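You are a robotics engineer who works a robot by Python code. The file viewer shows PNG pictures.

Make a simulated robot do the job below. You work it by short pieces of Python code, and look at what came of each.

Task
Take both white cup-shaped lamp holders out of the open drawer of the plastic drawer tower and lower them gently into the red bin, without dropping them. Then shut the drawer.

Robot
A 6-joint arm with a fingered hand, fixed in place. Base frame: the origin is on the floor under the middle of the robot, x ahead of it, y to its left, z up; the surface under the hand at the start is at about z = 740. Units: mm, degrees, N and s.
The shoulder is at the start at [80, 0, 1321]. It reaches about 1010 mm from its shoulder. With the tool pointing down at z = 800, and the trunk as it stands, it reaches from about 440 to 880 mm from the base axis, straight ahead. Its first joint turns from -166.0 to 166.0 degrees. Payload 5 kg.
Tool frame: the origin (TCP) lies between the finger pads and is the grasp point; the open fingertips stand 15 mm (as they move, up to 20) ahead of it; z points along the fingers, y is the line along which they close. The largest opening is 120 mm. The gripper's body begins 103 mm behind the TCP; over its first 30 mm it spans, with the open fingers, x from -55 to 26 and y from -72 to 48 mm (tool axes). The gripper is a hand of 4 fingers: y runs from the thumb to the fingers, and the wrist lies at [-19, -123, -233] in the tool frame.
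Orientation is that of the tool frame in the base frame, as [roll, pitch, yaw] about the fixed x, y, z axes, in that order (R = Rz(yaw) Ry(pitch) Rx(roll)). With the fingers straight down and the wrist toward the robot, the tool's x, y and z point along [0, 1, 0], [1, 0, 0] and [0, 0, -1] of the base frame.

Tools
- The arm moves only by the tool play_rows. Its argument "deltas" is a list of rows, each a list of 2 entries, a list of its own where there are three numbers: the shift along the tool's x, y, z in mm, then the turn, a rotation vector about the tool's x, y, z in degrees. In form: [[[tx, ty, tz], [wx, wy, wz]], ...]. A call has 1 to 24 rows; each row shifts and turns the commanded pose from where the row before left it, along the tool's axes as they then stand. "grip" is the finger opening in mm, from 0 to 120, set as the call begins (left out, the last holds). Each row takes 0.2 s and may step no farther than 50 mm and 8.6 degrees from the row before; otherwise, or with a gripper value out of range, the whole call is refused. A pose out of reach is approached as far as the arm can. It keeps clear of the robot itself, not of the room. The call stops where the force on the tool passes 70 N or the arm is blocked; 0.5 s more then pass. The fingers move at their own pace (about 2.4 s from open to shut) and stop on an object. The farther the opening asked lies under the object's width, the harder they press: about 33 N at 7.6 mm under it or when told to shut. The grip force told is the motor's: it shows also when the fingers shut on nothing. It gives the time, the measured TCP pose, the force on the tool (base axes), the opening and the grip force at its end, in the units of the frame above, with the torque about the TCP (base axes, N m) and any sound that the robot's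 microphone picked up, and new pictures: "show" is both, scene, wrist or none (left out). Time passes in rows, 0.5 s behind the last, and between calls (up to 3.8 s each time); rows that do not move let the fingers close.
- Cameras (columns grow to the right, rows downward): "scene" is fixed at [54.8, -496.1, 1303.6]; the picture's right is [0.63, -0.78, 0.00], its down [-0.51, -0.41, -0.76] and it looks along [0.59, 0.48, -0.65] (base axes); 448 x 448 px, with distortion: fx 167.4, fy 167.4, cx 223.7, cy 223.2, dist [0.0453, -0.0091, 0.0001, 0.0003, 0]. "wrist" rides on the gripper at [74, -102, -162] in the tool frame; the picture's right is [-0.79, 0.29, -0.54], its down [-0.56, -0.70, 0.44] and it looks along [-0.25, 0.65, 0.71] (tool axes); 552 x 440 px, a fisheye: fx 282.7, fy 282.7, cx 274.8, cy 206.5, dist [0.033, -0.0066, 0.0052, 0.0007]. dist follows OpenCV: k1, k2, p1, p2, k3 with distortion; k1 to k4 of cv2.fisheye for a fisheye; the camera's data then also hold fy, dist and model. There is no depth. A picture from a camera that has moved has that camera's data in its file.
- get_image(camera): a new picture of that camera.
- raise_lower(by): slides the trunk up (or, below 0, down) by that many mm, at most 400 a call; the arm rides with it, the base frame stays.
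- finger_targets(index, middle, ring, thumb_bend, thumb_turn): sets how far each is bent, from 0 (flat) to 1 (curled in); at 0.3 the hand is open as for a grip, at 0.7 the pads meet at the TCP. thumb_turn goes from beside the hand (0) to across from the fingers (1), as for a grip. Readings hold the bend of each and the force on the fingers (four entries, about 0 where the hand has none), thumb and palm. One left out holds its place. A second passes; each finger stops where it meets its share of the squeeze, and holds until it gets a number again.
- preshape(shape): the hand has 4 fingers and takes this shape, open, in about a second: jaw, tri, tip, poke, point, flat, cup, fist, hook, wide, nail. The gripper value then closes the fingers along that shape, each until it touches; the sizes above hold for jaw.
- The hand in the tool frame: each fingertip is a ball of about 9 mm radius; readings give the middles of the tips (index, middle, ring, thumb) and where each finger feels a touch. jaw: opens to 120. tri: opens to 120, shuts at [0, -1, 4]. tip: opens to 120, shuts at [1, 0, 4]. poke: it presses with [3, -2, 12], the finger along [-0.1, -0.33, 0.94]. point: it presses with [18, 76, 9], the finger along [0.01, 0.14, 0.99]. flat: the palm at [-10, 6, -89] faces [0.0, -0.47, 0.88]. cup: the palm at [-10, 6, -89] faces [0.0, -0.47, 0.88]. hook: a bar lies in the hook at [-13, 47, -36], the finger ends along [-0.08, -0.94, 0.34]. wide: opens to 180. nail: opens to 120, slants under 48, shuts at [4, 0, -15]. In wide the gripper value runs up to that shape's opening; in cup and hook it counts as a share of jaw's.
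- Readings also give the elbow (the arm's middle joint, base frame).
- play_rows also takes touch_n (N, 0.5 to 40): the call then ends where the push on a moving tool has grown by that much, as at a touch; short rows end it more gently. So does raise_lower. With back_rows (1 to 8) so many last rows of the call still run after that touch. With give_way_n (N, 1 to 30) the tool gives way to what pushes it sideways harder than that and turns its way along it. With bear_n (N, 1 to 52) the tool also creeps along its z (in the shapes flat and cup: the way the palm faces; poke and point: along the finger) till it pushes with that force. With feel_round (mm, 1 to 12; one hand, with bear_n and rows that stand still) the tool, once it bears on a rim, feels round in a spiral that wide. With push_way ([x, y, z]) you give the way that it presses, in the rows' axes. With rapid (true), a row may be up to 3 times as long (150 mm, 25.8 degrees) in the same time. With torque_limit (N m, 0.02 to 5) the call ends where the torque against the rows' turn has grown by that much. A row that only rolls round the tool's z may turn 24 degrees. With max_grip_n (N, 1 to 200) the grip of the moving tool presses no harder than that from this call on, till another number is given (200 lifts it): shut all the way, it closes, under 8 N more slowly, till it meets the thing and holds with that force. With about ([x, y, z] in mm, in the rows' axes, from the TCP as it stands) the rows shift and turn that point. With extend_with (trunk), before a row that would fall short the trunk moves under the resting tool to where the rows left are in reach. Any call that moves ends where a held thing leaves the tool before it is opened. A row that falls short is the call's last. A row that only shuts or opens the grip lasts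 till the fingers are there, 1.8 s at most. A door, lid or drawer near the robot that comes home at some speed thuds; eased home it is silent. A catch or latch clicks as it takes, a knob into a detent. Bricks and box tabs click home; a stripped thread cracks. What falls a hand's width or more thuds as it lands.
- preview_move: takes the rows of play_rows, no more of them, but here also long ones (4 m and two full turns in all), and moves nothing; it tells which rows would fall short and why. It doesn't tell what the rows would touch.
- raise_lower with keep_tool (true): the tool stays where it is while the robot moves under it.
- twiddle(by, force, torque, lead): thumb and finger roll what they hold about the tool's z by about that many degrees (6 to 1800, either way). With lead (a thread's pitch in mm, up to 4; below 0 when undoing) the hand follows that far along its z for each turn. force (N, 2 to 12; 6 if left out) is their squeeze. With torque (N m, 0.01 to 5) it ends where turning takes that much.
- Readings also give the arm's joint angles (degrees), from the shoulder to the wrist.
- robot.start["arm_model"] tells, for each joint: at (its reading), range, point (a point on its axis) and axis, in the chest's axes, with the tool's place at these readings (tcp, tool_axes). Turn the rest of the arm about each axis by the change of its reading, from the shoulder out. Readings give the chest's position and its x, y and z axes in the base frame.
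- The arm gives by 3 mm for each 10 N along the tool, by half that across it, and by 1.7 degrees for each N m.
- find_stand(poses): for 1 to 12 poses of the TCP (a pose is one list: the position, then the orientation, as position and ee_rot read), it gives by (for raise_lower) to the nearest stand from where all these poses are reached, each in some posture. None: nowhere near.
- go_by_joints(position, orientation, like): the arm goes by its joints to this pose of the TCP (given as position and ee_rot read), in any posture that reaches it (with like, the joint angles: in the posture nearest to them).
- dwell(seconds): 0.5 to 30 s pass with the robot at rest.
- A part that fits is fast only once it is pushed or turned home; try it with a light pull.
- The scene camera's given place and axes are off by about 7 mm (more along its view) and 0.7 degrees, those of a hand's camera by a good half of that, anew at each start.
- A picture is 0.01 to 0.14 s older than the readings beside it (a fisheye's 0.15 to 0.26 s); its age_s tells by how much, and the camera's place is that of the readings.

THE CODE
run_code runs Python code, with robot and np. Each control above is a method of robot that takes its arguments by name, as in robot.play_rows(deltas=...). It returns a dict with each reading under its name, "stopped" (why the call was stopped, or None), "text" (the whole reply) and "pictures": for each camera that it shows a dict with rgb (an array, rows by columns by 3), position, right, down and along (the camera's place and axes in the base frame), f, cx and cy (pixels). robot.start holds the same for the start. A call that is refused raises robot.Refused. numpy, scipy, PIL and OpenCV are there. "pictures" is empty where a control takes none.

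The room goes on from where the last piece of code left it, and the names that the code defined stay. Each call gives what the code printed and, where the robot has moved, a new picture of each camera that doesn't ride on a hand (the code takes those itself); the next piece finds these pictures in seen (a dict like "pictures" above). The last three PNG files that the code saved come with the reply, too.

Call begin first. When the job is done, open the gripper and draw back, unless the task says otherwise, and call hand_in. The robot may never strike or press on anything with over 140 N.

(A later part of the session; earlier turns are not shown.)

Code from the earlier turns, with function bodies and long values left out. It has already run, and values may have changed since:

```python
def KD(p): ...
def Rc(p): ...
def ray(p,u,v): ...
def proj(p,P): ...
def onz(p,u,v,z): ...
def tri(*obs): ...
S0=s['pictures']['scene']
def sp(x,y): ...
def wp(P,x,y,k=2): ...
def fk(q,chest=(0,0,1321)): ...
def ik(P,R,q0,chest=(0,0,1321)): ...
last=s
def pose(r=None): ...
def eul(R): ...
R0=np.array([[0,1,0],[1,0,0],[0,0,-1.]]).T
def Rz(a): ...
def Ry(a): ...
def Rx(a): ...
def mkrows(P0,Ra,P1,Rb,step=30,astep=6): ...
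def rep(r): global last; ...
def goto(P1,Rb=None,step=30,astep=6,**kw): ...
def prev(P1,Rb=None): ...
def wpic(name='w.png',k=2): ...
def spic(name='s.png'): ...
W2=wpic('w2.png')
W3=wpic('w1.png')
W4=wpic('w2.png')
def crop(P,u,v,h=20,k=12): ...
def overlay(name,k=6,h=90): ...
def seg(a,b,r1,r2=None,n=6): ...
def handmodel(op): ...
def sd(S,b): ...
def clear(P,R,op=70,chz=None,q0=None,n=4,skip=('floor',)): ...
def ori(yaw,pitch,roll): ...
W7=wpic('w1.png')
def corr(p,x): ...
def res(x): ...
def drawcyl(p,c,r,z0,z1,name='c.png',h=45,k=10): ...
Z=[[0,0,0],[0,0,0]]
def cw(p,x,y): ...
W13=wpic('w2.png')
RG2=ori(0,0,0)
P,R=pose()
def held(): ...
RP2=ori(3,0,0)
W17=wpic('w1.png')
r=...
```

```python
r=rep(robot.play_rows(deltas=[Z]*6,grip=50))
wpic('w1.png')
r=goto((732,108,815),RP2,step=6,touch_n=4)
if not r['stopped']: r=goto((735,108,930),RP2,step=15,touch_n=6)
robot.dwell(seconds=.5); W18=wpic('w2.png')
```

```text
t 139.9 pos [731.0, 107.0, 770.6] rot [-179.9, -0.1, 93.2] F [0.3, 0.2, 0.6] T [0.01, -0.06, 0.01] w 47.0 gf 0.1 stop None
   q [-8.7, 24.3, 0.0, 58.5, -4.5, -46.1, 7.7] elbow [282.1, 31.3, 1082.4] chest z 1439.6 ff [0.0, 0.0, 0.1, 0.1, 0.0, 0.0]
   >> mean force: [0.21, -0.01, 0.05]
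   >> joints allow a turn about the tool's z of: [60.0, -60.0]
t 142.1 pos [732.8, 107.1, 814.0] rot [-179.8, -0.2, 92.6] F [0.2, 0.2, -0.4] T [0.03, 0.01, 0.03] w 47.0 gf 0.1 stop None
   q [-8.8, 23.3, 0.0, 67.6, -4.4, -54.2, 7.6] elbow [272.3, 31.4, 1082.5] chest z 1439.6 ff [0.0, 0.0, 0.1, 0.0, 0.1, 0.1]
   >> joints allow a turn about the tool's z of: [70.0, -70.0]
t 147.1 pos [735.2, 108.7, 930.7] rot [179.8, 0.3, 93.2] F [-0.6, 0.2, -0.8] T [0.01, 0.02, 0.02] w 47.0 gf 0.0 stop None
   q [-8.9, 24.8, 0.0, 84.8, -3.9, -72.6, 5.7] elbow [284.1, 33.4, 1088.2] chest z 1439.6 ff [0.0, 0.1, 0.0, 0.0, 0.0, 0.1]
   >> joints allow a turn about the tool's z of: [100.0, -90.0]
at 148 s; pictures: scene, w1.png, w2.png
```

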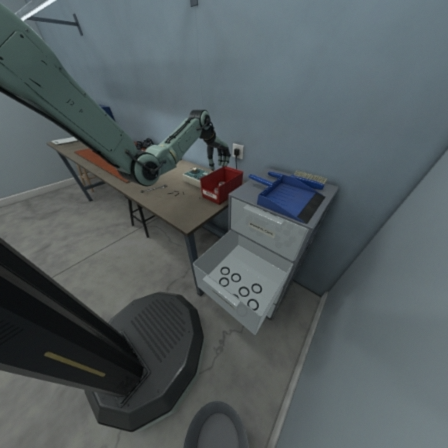

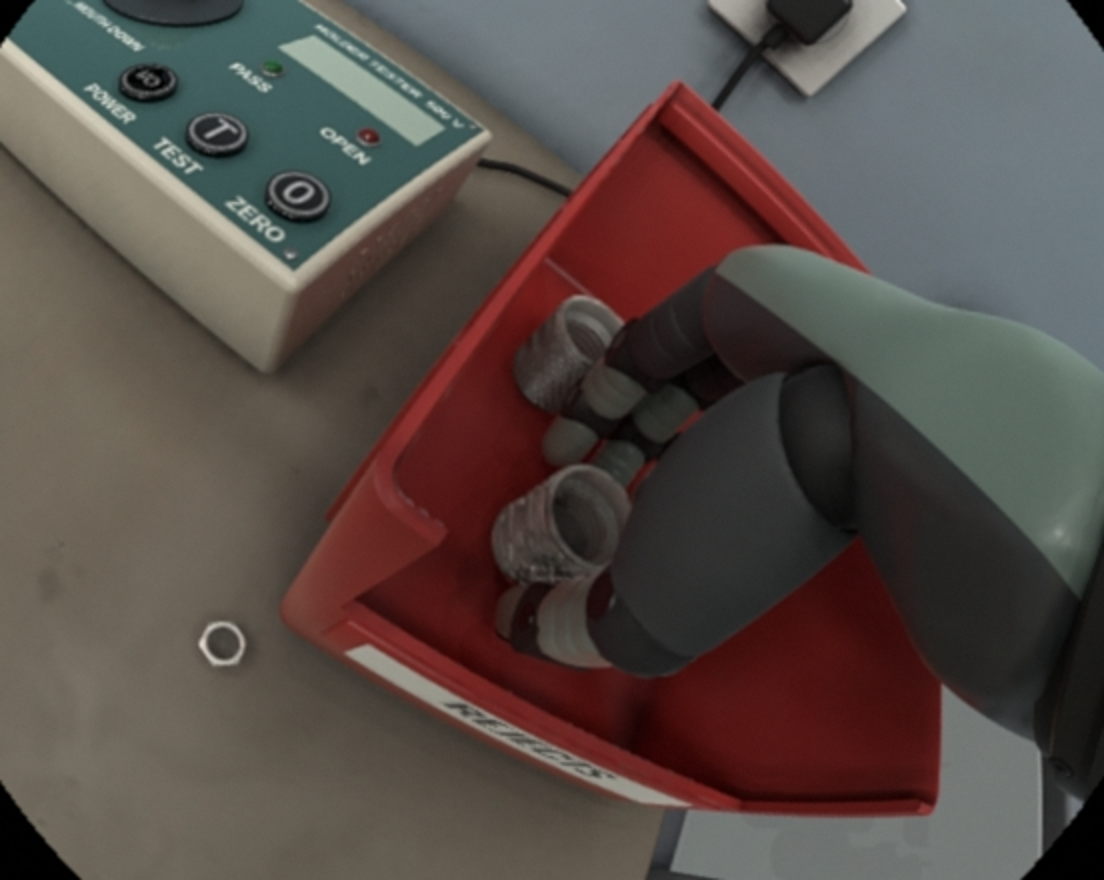

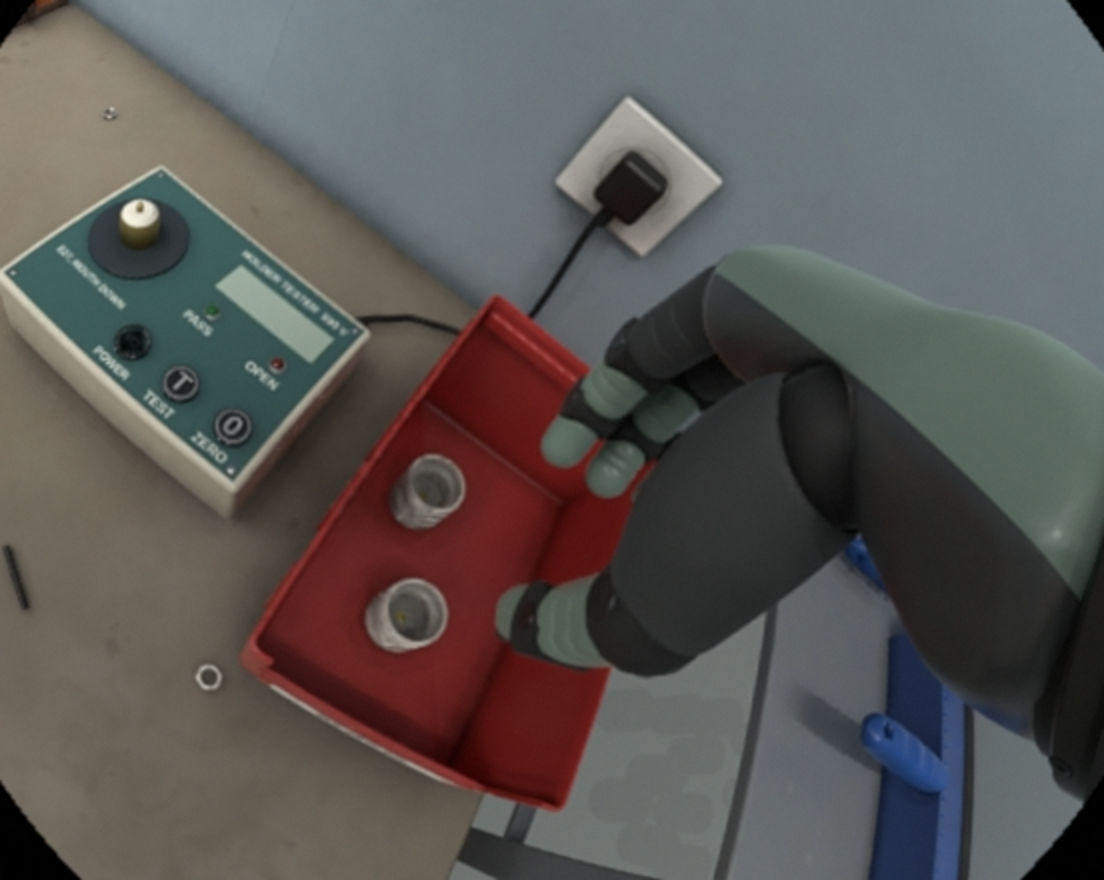

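```python
for ypr,z in [((0,25,0),605),((-20,25,0),605),((0,45,0),520),((-25,45,0),520),((-15,35,0),600)]:
  for chz in (1150,1250):
    print(ypr,z,chz)
    q0=[60,0,0,90,30,-60,-40]
    for x in (240,300,450,590):
        ch=np.array([0,0,chz]); q,e=ik(np.array([x,-272,z]),ori(*ypr),q0,ch); q0=q
        print('   ',x,q,round(e,1),fk(q,ch)[2][[3,5]].ravel())
print(onz(S0,215,403,300),onz(S0,215,403,400), onz(S0,202,345,200),onz(S0,202,345,300))
```

```text
(0, 25, 0) 605 1150
    240 [  99.7  -11.9    0.   111.8   63.3 -103.1  -85.6] 0.0 [  87.7   45.2  743.8   30.1 -291.4  764.2]
    300 [ 88.  -12.4   0.  112.3  62.1 -92.9 -80.4] 0.0 [  78.2   49.9  744.3   90.1 -291.4  764.2]
    450 [ 61.2  -6.7   0.  107.   55.2 -70.5 -66.2] 0.0 [  75.7    7.7  741.3  240.1 -291.4  764.2]
    590 [ 44.1   5.4   0.   93.8  47.5 -56.6 -55.5] 0.0 [ 134.9  -53.4  748.4  380.1 -291.5  764.2]
(0, 25, 0) 605 1250
    240 [  99.7  -10.7    0.    93.9   60.9  -95.3 -100.6] 0.0 [  86.2   36.8  842.9   30.1 -291.4  764.2]
    300 [ 88.  -11.2   0.   94.4  62.3 -85.  -95.1] 0.0 [  78.5   41.2  843.3   90.1 -291.4  764.2]
    450 [ 61.2  -5.5   0.   89.   61.6 -61.6 -81.9] 0.0 [  79.5    0.7  841.2  240.1 -291.4  764.2]
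    590 [ 44.1   6.9   0.   75.   58.6 -46.1 -73.2] 0.0 [ 142.6  -60.9  850.6  380.1 -291.4  764.2]
(-20, 25, 0) 605 1150
    240 [101.3 -22.4   0.  119.8  61.1 -85.9 -79.4] 0.0 [ 103.4  116.9  759.    36.1 -218.5  764.2]
    300 [ 85.8 -22.9   0.  120.1  57.6 -72.5 -71.6] 0.0 [  70.8  122.7  760.2   96.1 -218.5  764.2]
    450 [ 52.7 -14.9   0.  114.3  39.2 -49.  -45. ] 0.0 [  39.2   53.4  746.8  246.1 -218.5  764.2]
    590 [ 35.5  -0.6   0.  100.7  21.1 -41.  -23.7] 0.0 [ 108.2  -20.2  742.7  386.1 -218.5  764.2]
(-20, 25, 0) 605 1250
    240 [101.3 -20.6   0.  101.6  63.1 -78.2 -94. ] 0.0 [ 100.9  104.8  855.4   36.1 -218.4  764.2]
    300 [ 85.8 -21.1   0.  102.   63.2 -64.4 -86.8] 0.0 [  71.7  110.1  856.4   96.1 -218.4  764.2]
    450 [ 52.7 -13.6   0.   96.3  52.  -37.3 -62.4] 0.0 [  44.9   46.   845.3  246.1 -218.5  764.2]
    590 [ 35.5   0.7   0.   82.4  33.  -25.7 -37.7] 0.0 [ 115.2  -25.2  843.5  386.1 -218.5  764.2]
(0, 45, 0) 520 1150
    240 [ 107.4   -6.2    0.    77.9   76.6 -103.8 -111.1] 0.0 [  81.5    4.9  741.2  -11.7 -291.4  597.8]
    300 [  96.2   -7.9    0.    79.5   80.4  -93.3 -109.1] 0.0 [  81.8   17.2  741.6   48.3 -291.4  597.8]
    450 [  67.9   -4.9    0.    76.6   89.   -66.6 -106.5] 0.0 [  81.4   -3.7  741.2  198.3 -291.4  597.8]
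    590 [  48.4    6.3    0.    63.9   97.1  -48.3 -109.5] 0.0 [ 134.9  -62.1  749.7  338.3 -291.4  597.8]
(0, 45, 0) 520 1250
    240 [ 107.4    4.6    0.    45.    72.5  -97.8 -132.8] 0.0 [  58.5  -68.3  847.5  -11.7 -291.4  597.8]
    300 [  96.2    2.5    0.    47.7   79.9  -89.6 -130.2] 0.0 [  73.8  -56.4  845.1   48.3 -291.4  597.8]
    450 [  67.9    6.3    0.    42.8   98.6  -68.1 -131. ] 0.0 [ 111.2  -76.9  849.7  198.3 -291.4  597.8]
    590 [  48.2   25.5    0.    11.9  120.8  -58.4 -148.3] 7.0 [ 220.  -156.5  899.2  337.2 -287.3  605.7]
(-25, 45, 0) 520 1150
    240 [ 112.6  -20.4    0.    89.5   83.4  -84.9 -110.4] 0.0 [ 120.4   97.3  755.     3.7 -183.2  597.8]
    300 [  95.1  -22.2    0.    90.7   89.7  -68.6 -110.1] 0.0 [  90.3  117.6  758.6   63.7 -183.2  597.8]
    450 [  53.8  -16.7    0.    87.   108.7  -30.3 -115.8] 0.0 [  32.7   64.5  749.1  213.7 -183.2  597.8]
    590 [  33.8   -2.8    0.    74.4  139.4  -13.4 -141.4] 0.0 [  95.7  -10.6  741.6  353.7 -183.2  597.8]
(-25, 45, 0) 520 1250
    240 [ 112.6  -11.     0.    61.7   85.3  -83.1 -128.9] 0.0 [  95.3   36.9  843.2    3.7 -183.2  597.8]
    300 [  95.   -12.9    0.    63.2   96.7  -69.6 -129.5] 0.0 [  84.6   52.7  844.7   63.7 -183.2  597.8]
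    450 [  53.8   -7.3    0.    58.4  132.4  -40.3 -144.5] 0.0 [  72.    10.8  841.4  213.7 -183.2  597.8]
    590 [  34.     9.1    0.    38.9  164.   -34.8 -168. ] 1.1 [ 165.1  -57.5  854.3  353.2 -184.3  598.3]
(-15, 35, 0) 600 1150
    240 [107.2 -19.5   0.  110.5  72.  -92.4 -89.8] 0.0 [ 109.4   95.1  753.5    8.6 -230.1  720.3]
    300 [ 92.8 -21.    0.  111.5  71.5 -78.6 -85.7] 0.0 [  85.3  109.7  756.2   68.6 -230.1  720.3]
    450 [ 58.9 -15.6   0.  107.5  63.3 -47.6 -69.9] 0.0 [  42.6   61.9  747.7  218.6 -230.1  720.3]
    590 [ 39.5  -2.6   0.   95.6  48.2 -32.  -51.6] 0.0 [  95.3  -12.8  741.7  358.6 -230.1  720.3]
(-15, 35, 0) 600 1250
    240 [ 107.2  -16.2    0.    90.7   72.1  -87.3 -105.4] 0.0 [ 102.5   72.9  848.4    8.6 -230.1  720.3]
    300 [  92.8  -17.6    0.    91.7   75.4  -73.9 -101.8] 0.0 [  84.1   86.   850.4   68.6 -230.1  720.3]
    450 [ 58.9 -12.5   0.   87.7  79.3 -42.2 -92.3] 0.0 [  54.    43.   844.3  218.6 -230.1  720.3]
    590 [ 39.5   0.5   0.   74.9  78.4 -23.8 -85.4] 0.0 [ 112.4  -26.9  843.4  358.6 -230.1  720.3]
[  78.3 -431.7  300. ] [  76.  -438.1  400. ] [ 192.1 -233.2  200. ] [ 179.6 -257.   300. ]
at 148 s; pictures: none, as the robot has not moved
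```

```python
goto((570,50,960),R0,step=30)
goto((400,-250,950),ori(0,10,0),step=30,grip=3)
rep(robot.raise_lower(by=-190))
W19=wpic('w1.png')
RC=ori(0,25,0)
prev((235,-262,720),RC); prev((235,-262,610),RC)
print('handle',tri(cw(W2,327,809),cw(W3,379,865),cw(W4,668,849)),tri(cw(W2,132,704),cw(W3,34,679)))
```

```text
t 149.3 pos [566.3, 50.3, 959.4] rot [179.8, -0.3, 89.8] F [0.1, 0.0, 0.3] T [0.01, 0.01, -0.02] w 47.0 gf 0.1 stop None
   q [-4.7, 3.2, 0.0, 120.9, -2.8, -87.0, 4.1] elbow [141.6, 6.3, 1036.1] chest z 1439.9 ff [0.0, 0.0, 0.0, 0.1, 0.0, 0.0]
   >> joints allow a turn about the tool's z of: [70.0, -90.0]
t 152.1 pos [403.7, -248.8, 953.7] rot [170.1, 0.2, 90.1] F [0.2, -0.3, 0.8] T [0.04, 0.03, 0.04] w 3.0 gf 0.1 stop None
   q [58.9, -5.9, 0.0, 125.1, 38.7, -90.1, -48.6] elbow [77.5, 4.0, 1027.8] chest z 1439.1 ff [0.1, 0.0, 0.1, 0.1, 0.0, 0.0]
   >> joints allow a turn about the tool's z of: [120.0, -40.0]
t 155.0 pos [401.1, -248.3, 764.9] rot [170.3, 0.3, 90.0] F [0.1, -0.3, 0.0] T [-0.01, 0.02, -0.02] w 3.5 gf 0.0 stop None
   q [58.7, -5.9, 0.0, 125.1, 38.4, -90.1, -48.5] elbow [78.0, 1.9, 840.3] chest z 1248.5 ff [0.1, 0.1, 0.1, 0.0, 0.0, 0.0]
every row is in reach
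fingertips at the last pose, as now bent (base frame): [[248.0, -254.0, 718.0], [248.0, -276.0, 718.0], [246.0, -297.0, 723.0], [228.0, -262.0, 711.0]]
every row is in reach
fingertips at the last pose, as now bent (base frame): [[248.0, -253.0, 608.0], [248.0, -275.0, 608.0], [246.0, -296.0, 613.0], [228.0, -261.0, 601.0]]
handle (array([ 292. , -361.4,  641.4]), array([0.7, 0.8, 0. ])) (array([ 293.5, -184.9,  662.5]), array([0.1, 0.1]))
at 155 s; pictures: scene, w1.png
```

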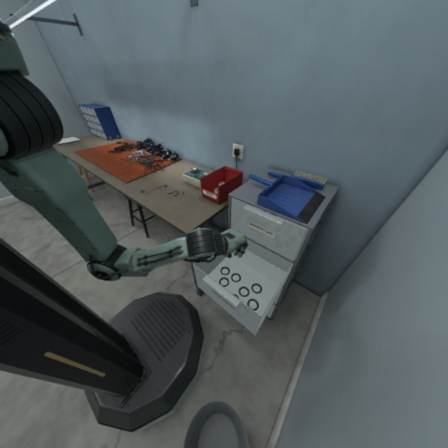

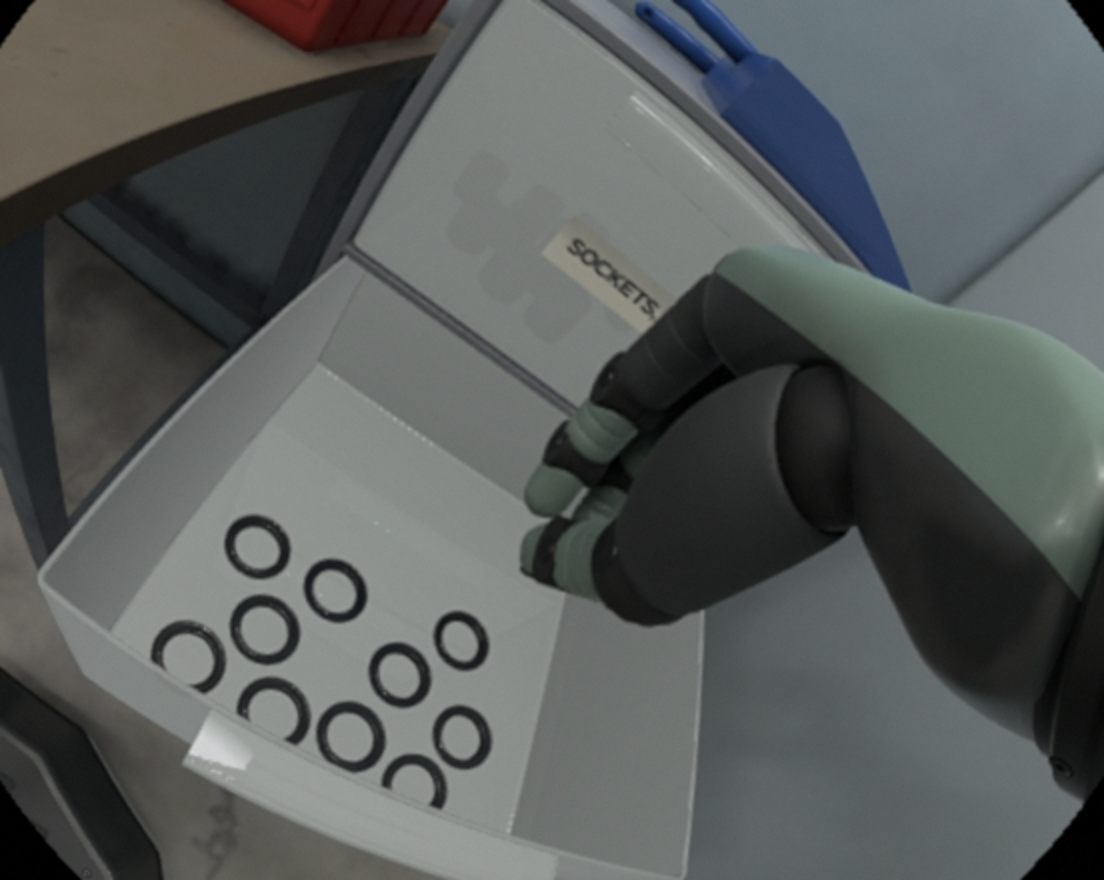

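```python
goto((240,-262,730),RC,step=20)
robot.dwell(seconds=.5); W20=wpic('w1.png')
goto((238,-262,605),RC,step=12,touch_n=5)
robot.dwell(seconds=.5); W21=wpic('w2.png'); spic()
```

```text
t 157.2 pos [239.4, -262.6, 730.3] rot [154.7, 0.2, 90.2] F [-0.6, 0.3, 0.5] T [-0.01, 0.01, 0.04] w 3.5 gf 0.1 stop None
   q [100.2, -13.0, 0.0, 116.7, 64.6, -105.3, -82.4] elbow [92.0, 54.2, 845.0] chest z 1248.4 ff [0.0, 0.1, 0.0, 0.0, 0.0, 0.0]
   >> joints allow a turn about the tool's z of: [110.0, -20.0]
t 163.1 pos [240.4, -260.1, 601.8] rot [155.2, -0.3, 89.7] F [-0.2, -0.3, -0.4] T [-0.02, -0.01, 0.03] w 3.5 gf 0.0 stop None
   q [99.9, -12.1, 0.0, 94.6, 60.7, -95.0, -100.9] elbow [87.1, 47.2, 844.0] chest z 1248.4 ff [0.1, 0.1, 0.0, 0.0, 0.0, 0.0]
   >> joints allow a turn about the tool's z of: [70.0, -50.0]
at 164 s; pictures: scene, w1.png, w2.png, s.png
```

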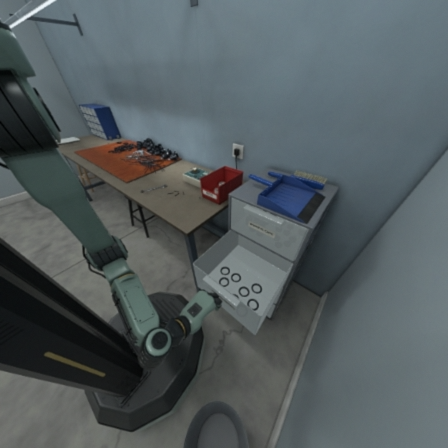

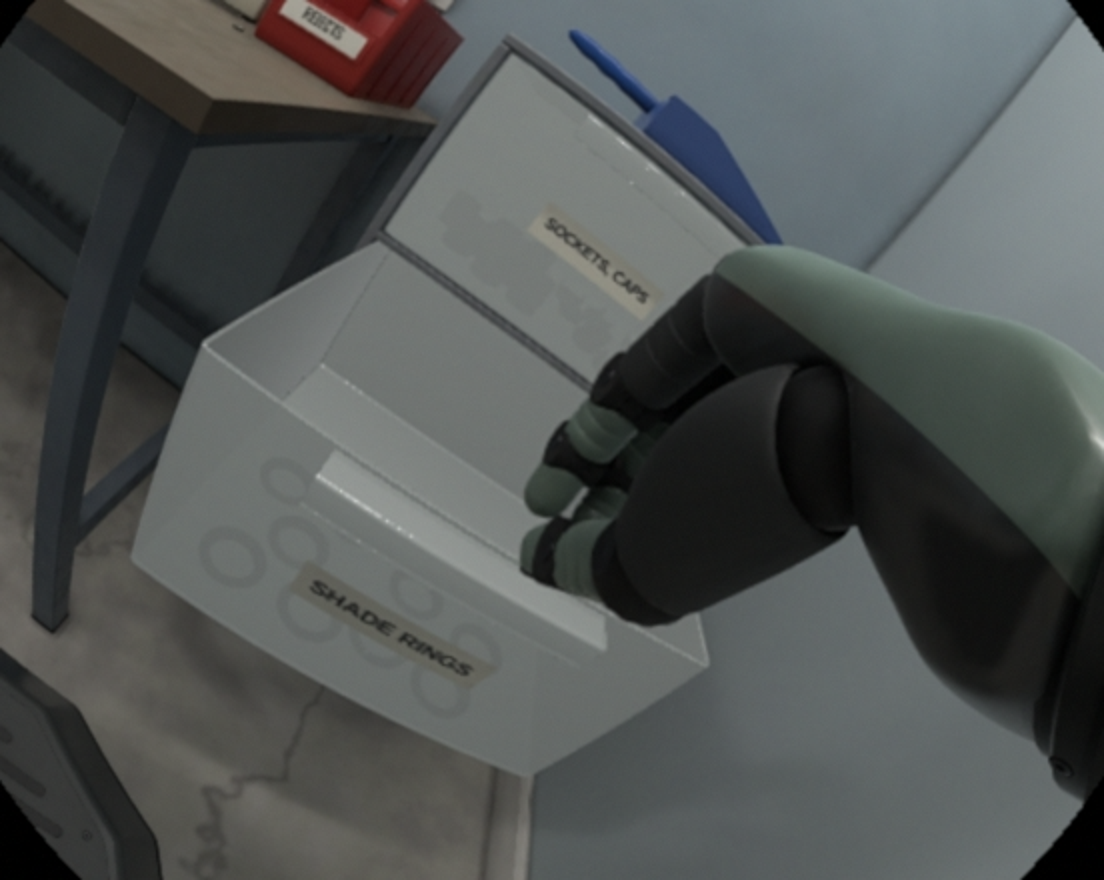

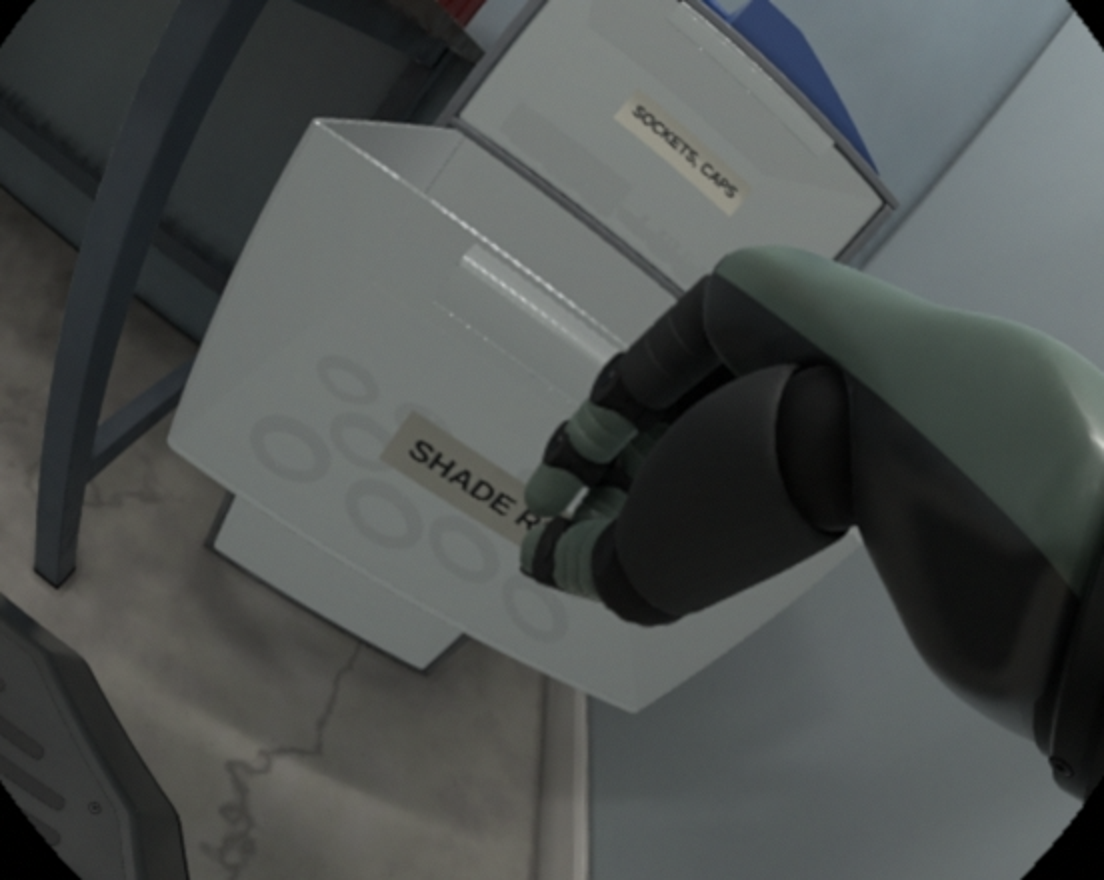

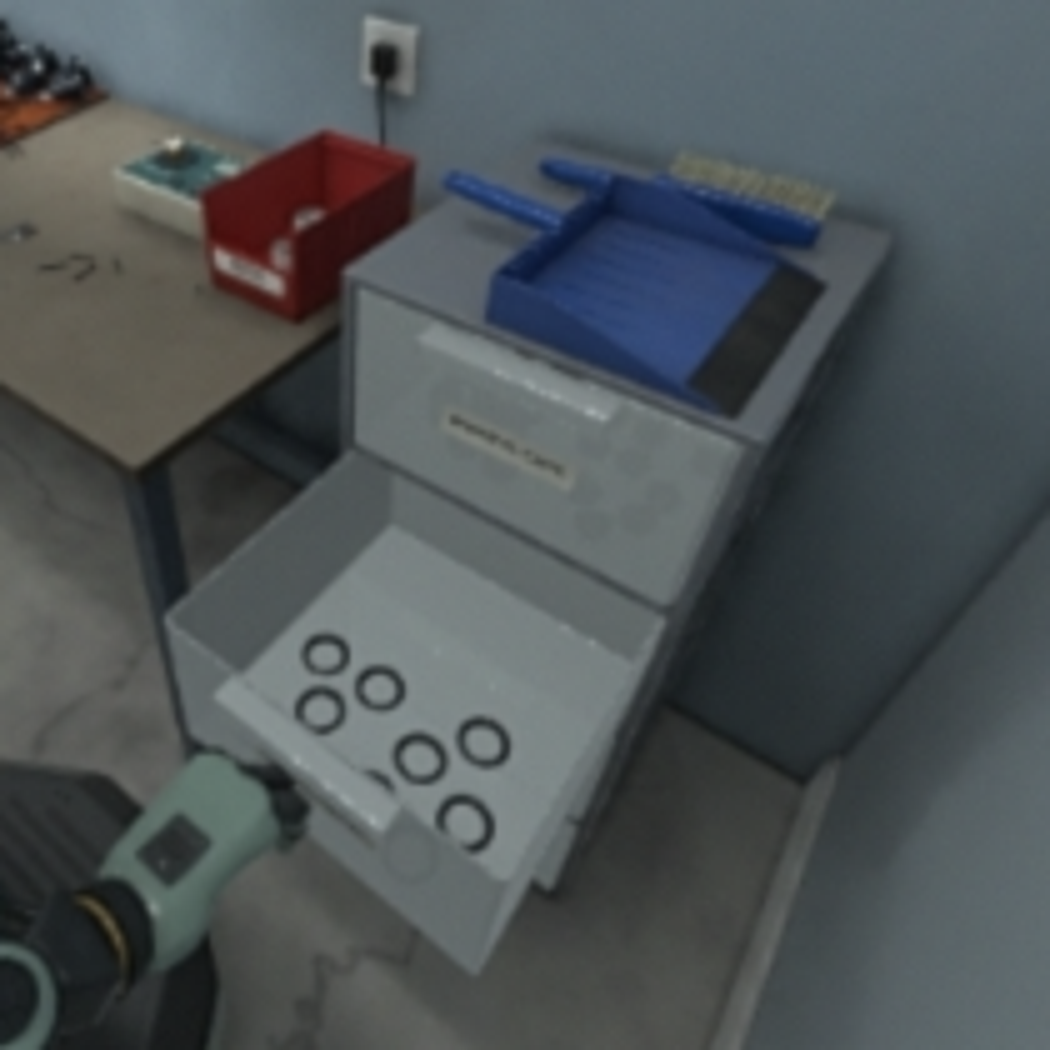

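```python
print('front TL',tri(cw(W20,203,344),cw(W21,314,120),cw(W19,39,577),cw(W4,173,810)))
print('upper face BL',tri(cw(W20,384,230),cw(W21,459,118),cw(W19,355,244),cw(W4,307,255),cw(W7,599,125)))
r=goto((285,-262,603),RC,step=3,touch_n=10)
if not r['stopped']: r=goto((380,-262,603),RC,step=5,touch_n=12)
wpic('w1.png')
```

```text
front TL (array([318.8, -90.5, 647.6]), array([0.8, 0.7, 0.5, 0.4]))
upper face BL (array([608.6, -89.7, 662. ]), array([2. , 1. , 0.9, 0.4, 0.3]))
t 167.0 pos [282.2, -262.5, 604.9] rot [155.1, -0.2, 90.1] F [-3.5, 0.5, -0.2] T [-0.01, -0.11, -0.07] w 3.5 gf 0.0 stop None
   q [91.4, -12.6, 0.0, 95.7, 61.9, -88.0, -96.6] elbow [81.4, 53.4, 843.9] chest z 1248.4 ff [0.0, 2.8, 0.0, 0.1, 0.0, 0.0]
   >> touch: [-, [-14.5, 48.7, -21.1], -, -]
   >> joints allow a turn about the tool's z of: [70.0, -60.0]
t 171.5 pos [381.0, -260.6, 602.9] rot [155.0, 0.2, 90.0] F [-2.9, 1.1, -0.3] T [-0.02, -0.14, 0.02] w 3.2 gf 0.1 stop None
   q [71.9, -10.7, 0.0, 93.5, 62.8, -70.7, -88.1] elbow [67.1, 34.0, 842.2] chest z 1248.4 ff [0.0, 2.6, 0.1, 0.1, 0.0, 0.0]
   >> touch: [-, [-13.6, 49.1, -22.7], -, -]
   >> joints allow a turn about the tool's z of: [50.0, -110.0]
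at 172 s; pictures: scene, w1.png
```

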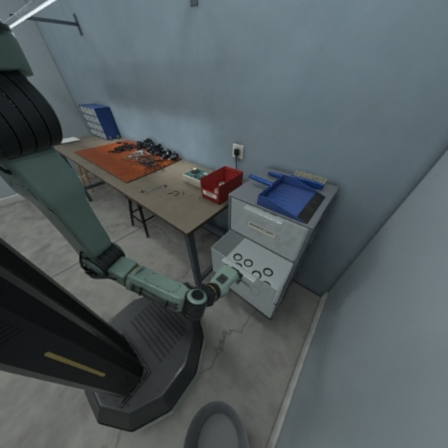

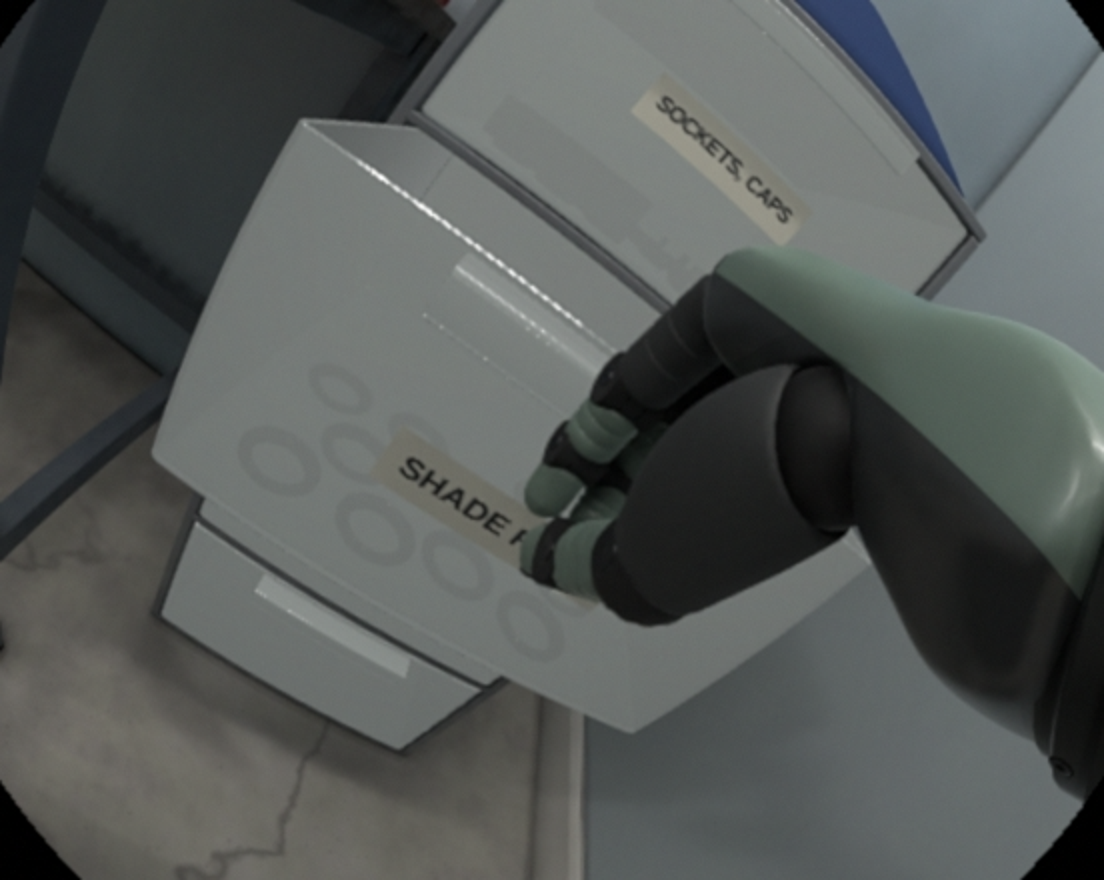

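```python
r=goto((528,-262,603),RC,step=6.5,touch_n=8)
wpic('w1.png')
if not r['stopped']: r=goto((558,-262,603),RC,step=1.3,touch_n=6)
rep(robot.dwell(seconds=.7))
W22=wpic('w2.png'); spic()
```

```text
t 177.8 pos [528.8, -263.5, 601.1] rot [155.0, 0.4, 90.1] F [-1.9, 0.4, 0.7] T [0.03, -0.11, 0.0] w 4.1 gf 0.0 stop None
   q [49.8, -0.1, 0.0, 82.7, 60.0, -51.2, -76.6] elbow [103.1, -27.3, 839.2] chest z 1248.5 ff [0.0, 2.2, 0.0, 0.0, 0.0, 0.0]
   >> touch: [-, [-16.5, 51.3, -23.9], -, -]
   >> joints allow a turn about the tool's z of: [30.0, -130.0]
t 181.5 pos [546.3, -261.5, 602.6] rot [154.4, 0.2, 90.0] F [-4.8, 1.3, 1.2] T [-0.07, -0.28, -0.03] w 3.5 gf 0.0 stop stopped in row 16: the force on the tool changed by as much as was asked; the commanded pose now lies on the row's line, as far along as the tool got
   q [47.7, 1.1, 0.0, 81.3, 60.0, -49.2, -75.6] elbow [110.7, -33.3, 844.1] chest z 1248.5 ff [0.0, 4.9, 0.0, 0.0, 0.0, 0.0]
   >> touch: [-, [-15.0, 49.4, -22.6], -, -]
   >> joints allow a turn about the tool's z of: [30.0, -130.0]
   >> heard: click
   >> stopped in row 16: the force on the tool changed by as much as was asked; the commanded pose now lies on the row's line, as far along as the tool got
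t 182.2 pos [546.0, -261.7, 602.5] rot [154.4, 0.2, 90.0] F [-4.6, -0.4, 0.5] T [-0.01, -0.18, -0.07] w 4.1 gf 0.1 stop None
   q [47.8, 1.1, 0.0, 81.3, 60.1, -49.2, -75.7] elbow [108.9, -35.2, 842.6] chest z 1248.4 ff [0.0, 4.8, 0.1, 0.0, 0.0, 0.0]
   >> mean force: [-4.67, 0.54, 0.83]
   >> touch: [-, [-14.6, 49.3, -21.5], -, -]
at 182 s; pictures: scene, w1.png, w2.png, s.png
```

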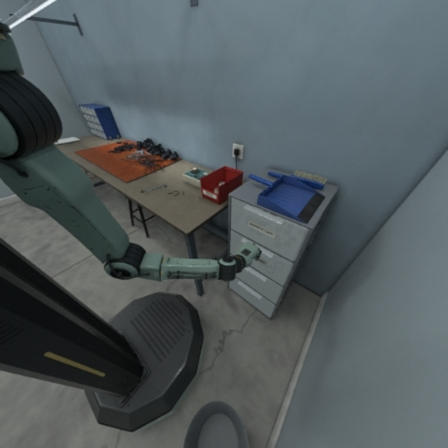

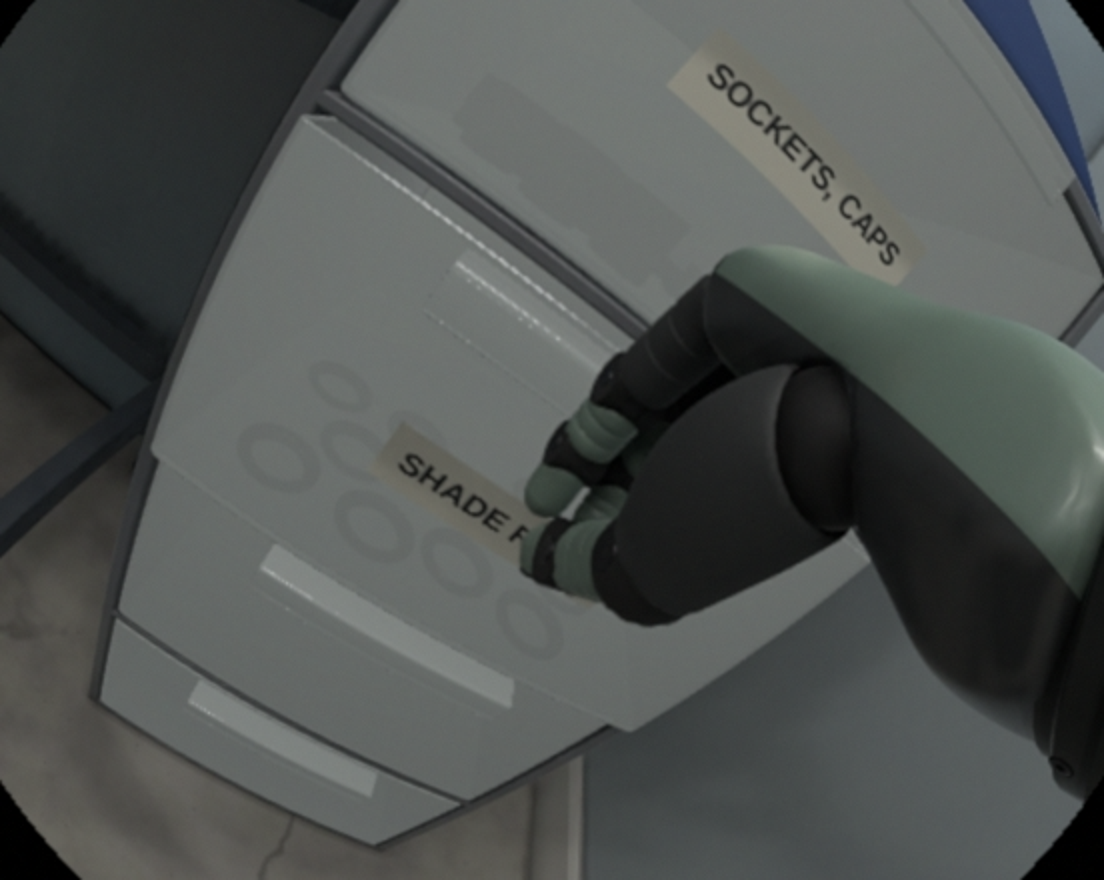

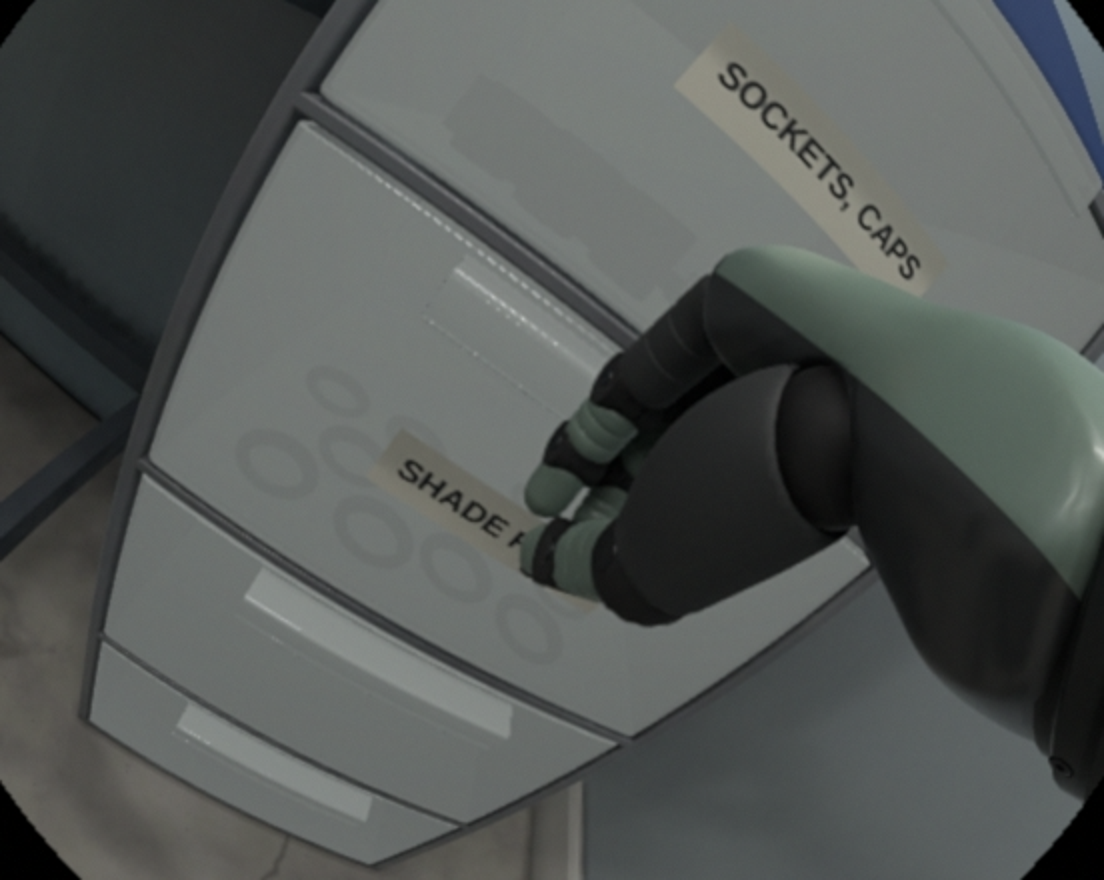

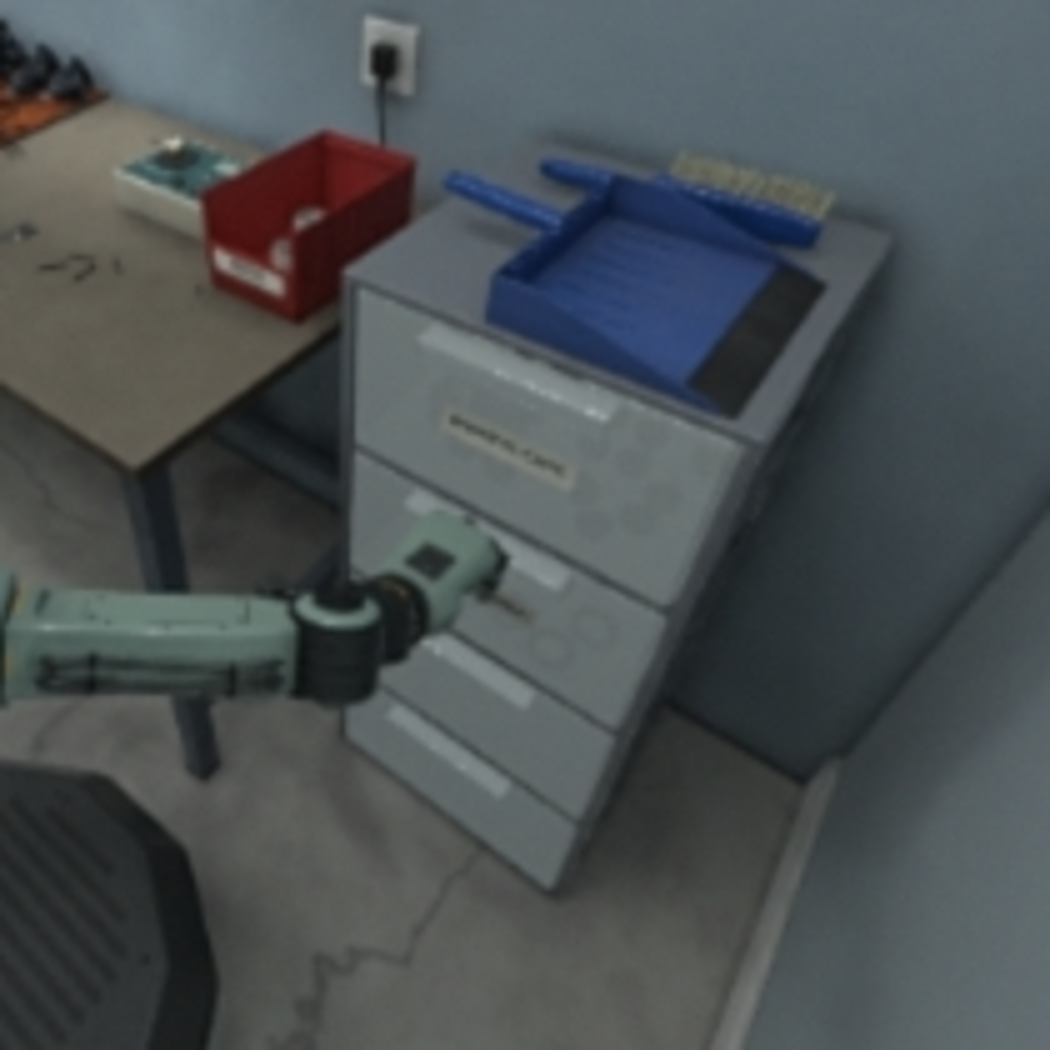

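```python
goto((490,-262,603),RC,step=10)
goto((420,-262,700),ori(0,15,0),step=20)
goto((420,-262,750),ori(0,10,0),step=20,grip=120)
robot.dwell(seconds=1.5); W23=wpic('w1.png'); spic()
```

```text
t 183.8 pos [491.4, -261.5, 602.8] rot [155.2, -0.2, 90.5] F [-0.3, 0.8, 0.2] T [-0.01, 0.02, -0.03] w 4.1 gf 0.2 stop None
   q [54.7, -3.3, 0.0, 86.6, 60.4, -56.3, -78.3] elbow [89.7, -8.6, 841.8] chest z 1248.4 ff [0.0, 0.0, 0.0, 0.1, 0.1, 0.1]
   >> joints allow a turn about the tool's z of: [30.0, -120.0]
t 185.7 pos [418.9, -264.9, 699.8] rot [165.0, -0.1, 89.5] F [-0.5, 0.1, -0.3] T [0.01, 0.01, 0.01] w 4.1 gf 0.0 stop None
   q [60.4, -7.3, 0.0, 112.8, 44.2, -77.6, -58.6] elbow [71.9, 12.7, 843.1] chest z 1248.4 ff [0.0, 0.0, 0.0, 0.0, 0.0, 0.1]
   >> joints allow a turn about the tool's z of: [140.0, -60.0]
t 186.8 pos [423.2, -262.1, 750.0] rot [170.4, -0.3, 90.2] F [0.6, 1.3, 0.6] T [-0.02, 0.03, 0.0] w 55.4 gf 0.0 stop None
   q [57.2, -3.3, 0.0, 120.2, 37.8, -88.0, -48.5] elbow [88.5, -12.7, 842.2] chest z 1248.4 ff [0.0, 0.1, 0.0, 0.0, 0.0, 0.1]
   >> joints allow a turn about the tool's z of: [120.0, -50.0]
at 188 s; pictures: scene, w1.png, s.png
```

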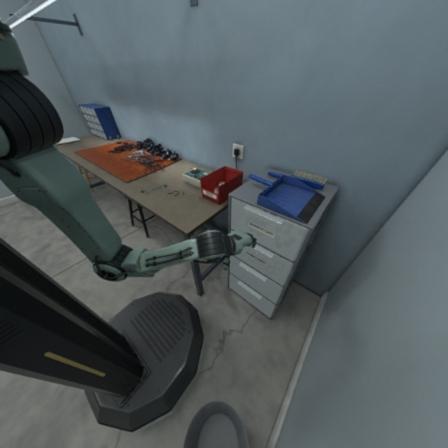

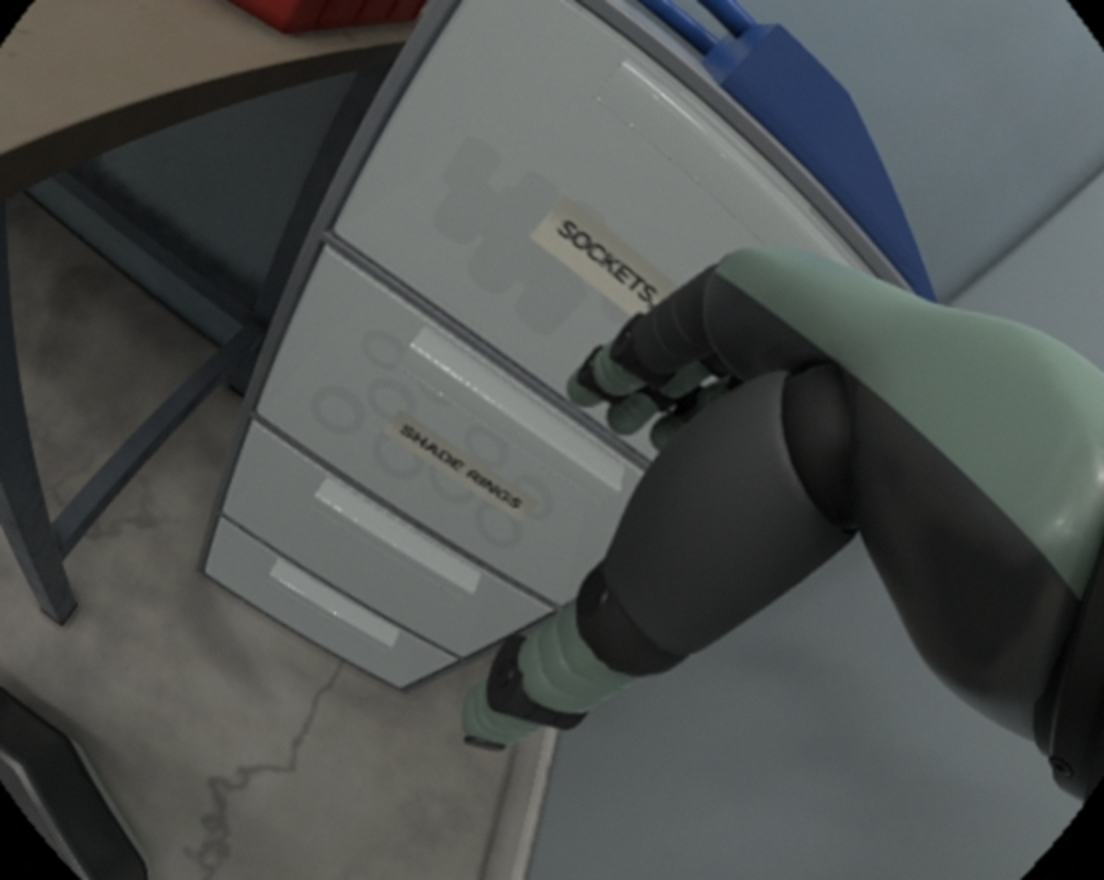

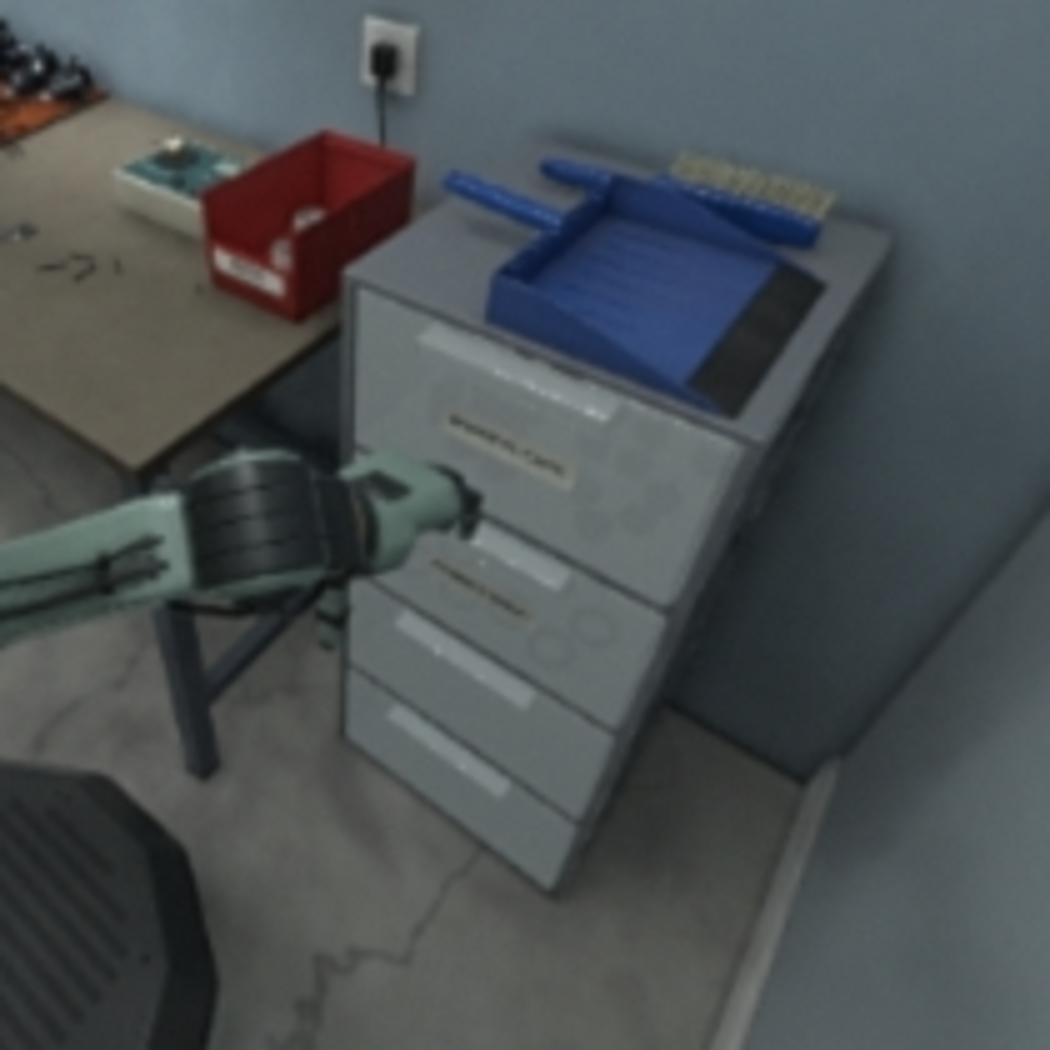

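```python
def onx(p,u,v,ax,val):
    o,d=ray(p,u,v); return o+d*(val-o[ax])/d[ax]
print('drawer TL',onx(*cw(W23,327,245),1,-90.5),'upper BL',onx(*cw(W23,334,231),1,-90.5))
rep(robot.raise_lower(by=250))
goto((600,40,1050),R0,step=30)
robot.dwell(seconds=1); wpic('w1.png'); spic()
```

```text
drawer TL [606.4 -90.5 650. ] upper BL [607.  -90.5 662.6]
t 191.8 pos [421.6, -262.4, 1000.8] rot [170.4, -0.4, 90.2] F [-0.5, -0.5, 1.2] T [0.01, 0.02, 0.01] w 119.1 gf 0.1 stop None
   q [57.4, -3.2, 0.0, 120.2, 38.0, -88.1, -48.6] elbow [86.3, -12.1, 1091.5] chest z 1499.4 ff [0.1, 0.0, 0.0, 0.0, 0.1, 0.0]
t 195.1 pos [600.0, 40.8, 1049.4] rot [-180.0, 0.5, 90.0] F [0.0, -0.4, -0.2] T [-0.04, 0.02, 0.02] w 119.1 gf 0.0 stop None
   q [-3.3, 9.6, 0.0, 118.5, -2.5, -91.1, 2.3] elbow [188.9, 8.1, 1102.7] chest z 1499.3 ff [0.0, 0.0, 0.0, 0.0, 0.0, 0.1]
   >> joints allow a turn about the tool's z of: [70.0, -80.0]
at 196 s; pictures: scene, w1.png, s.png
```

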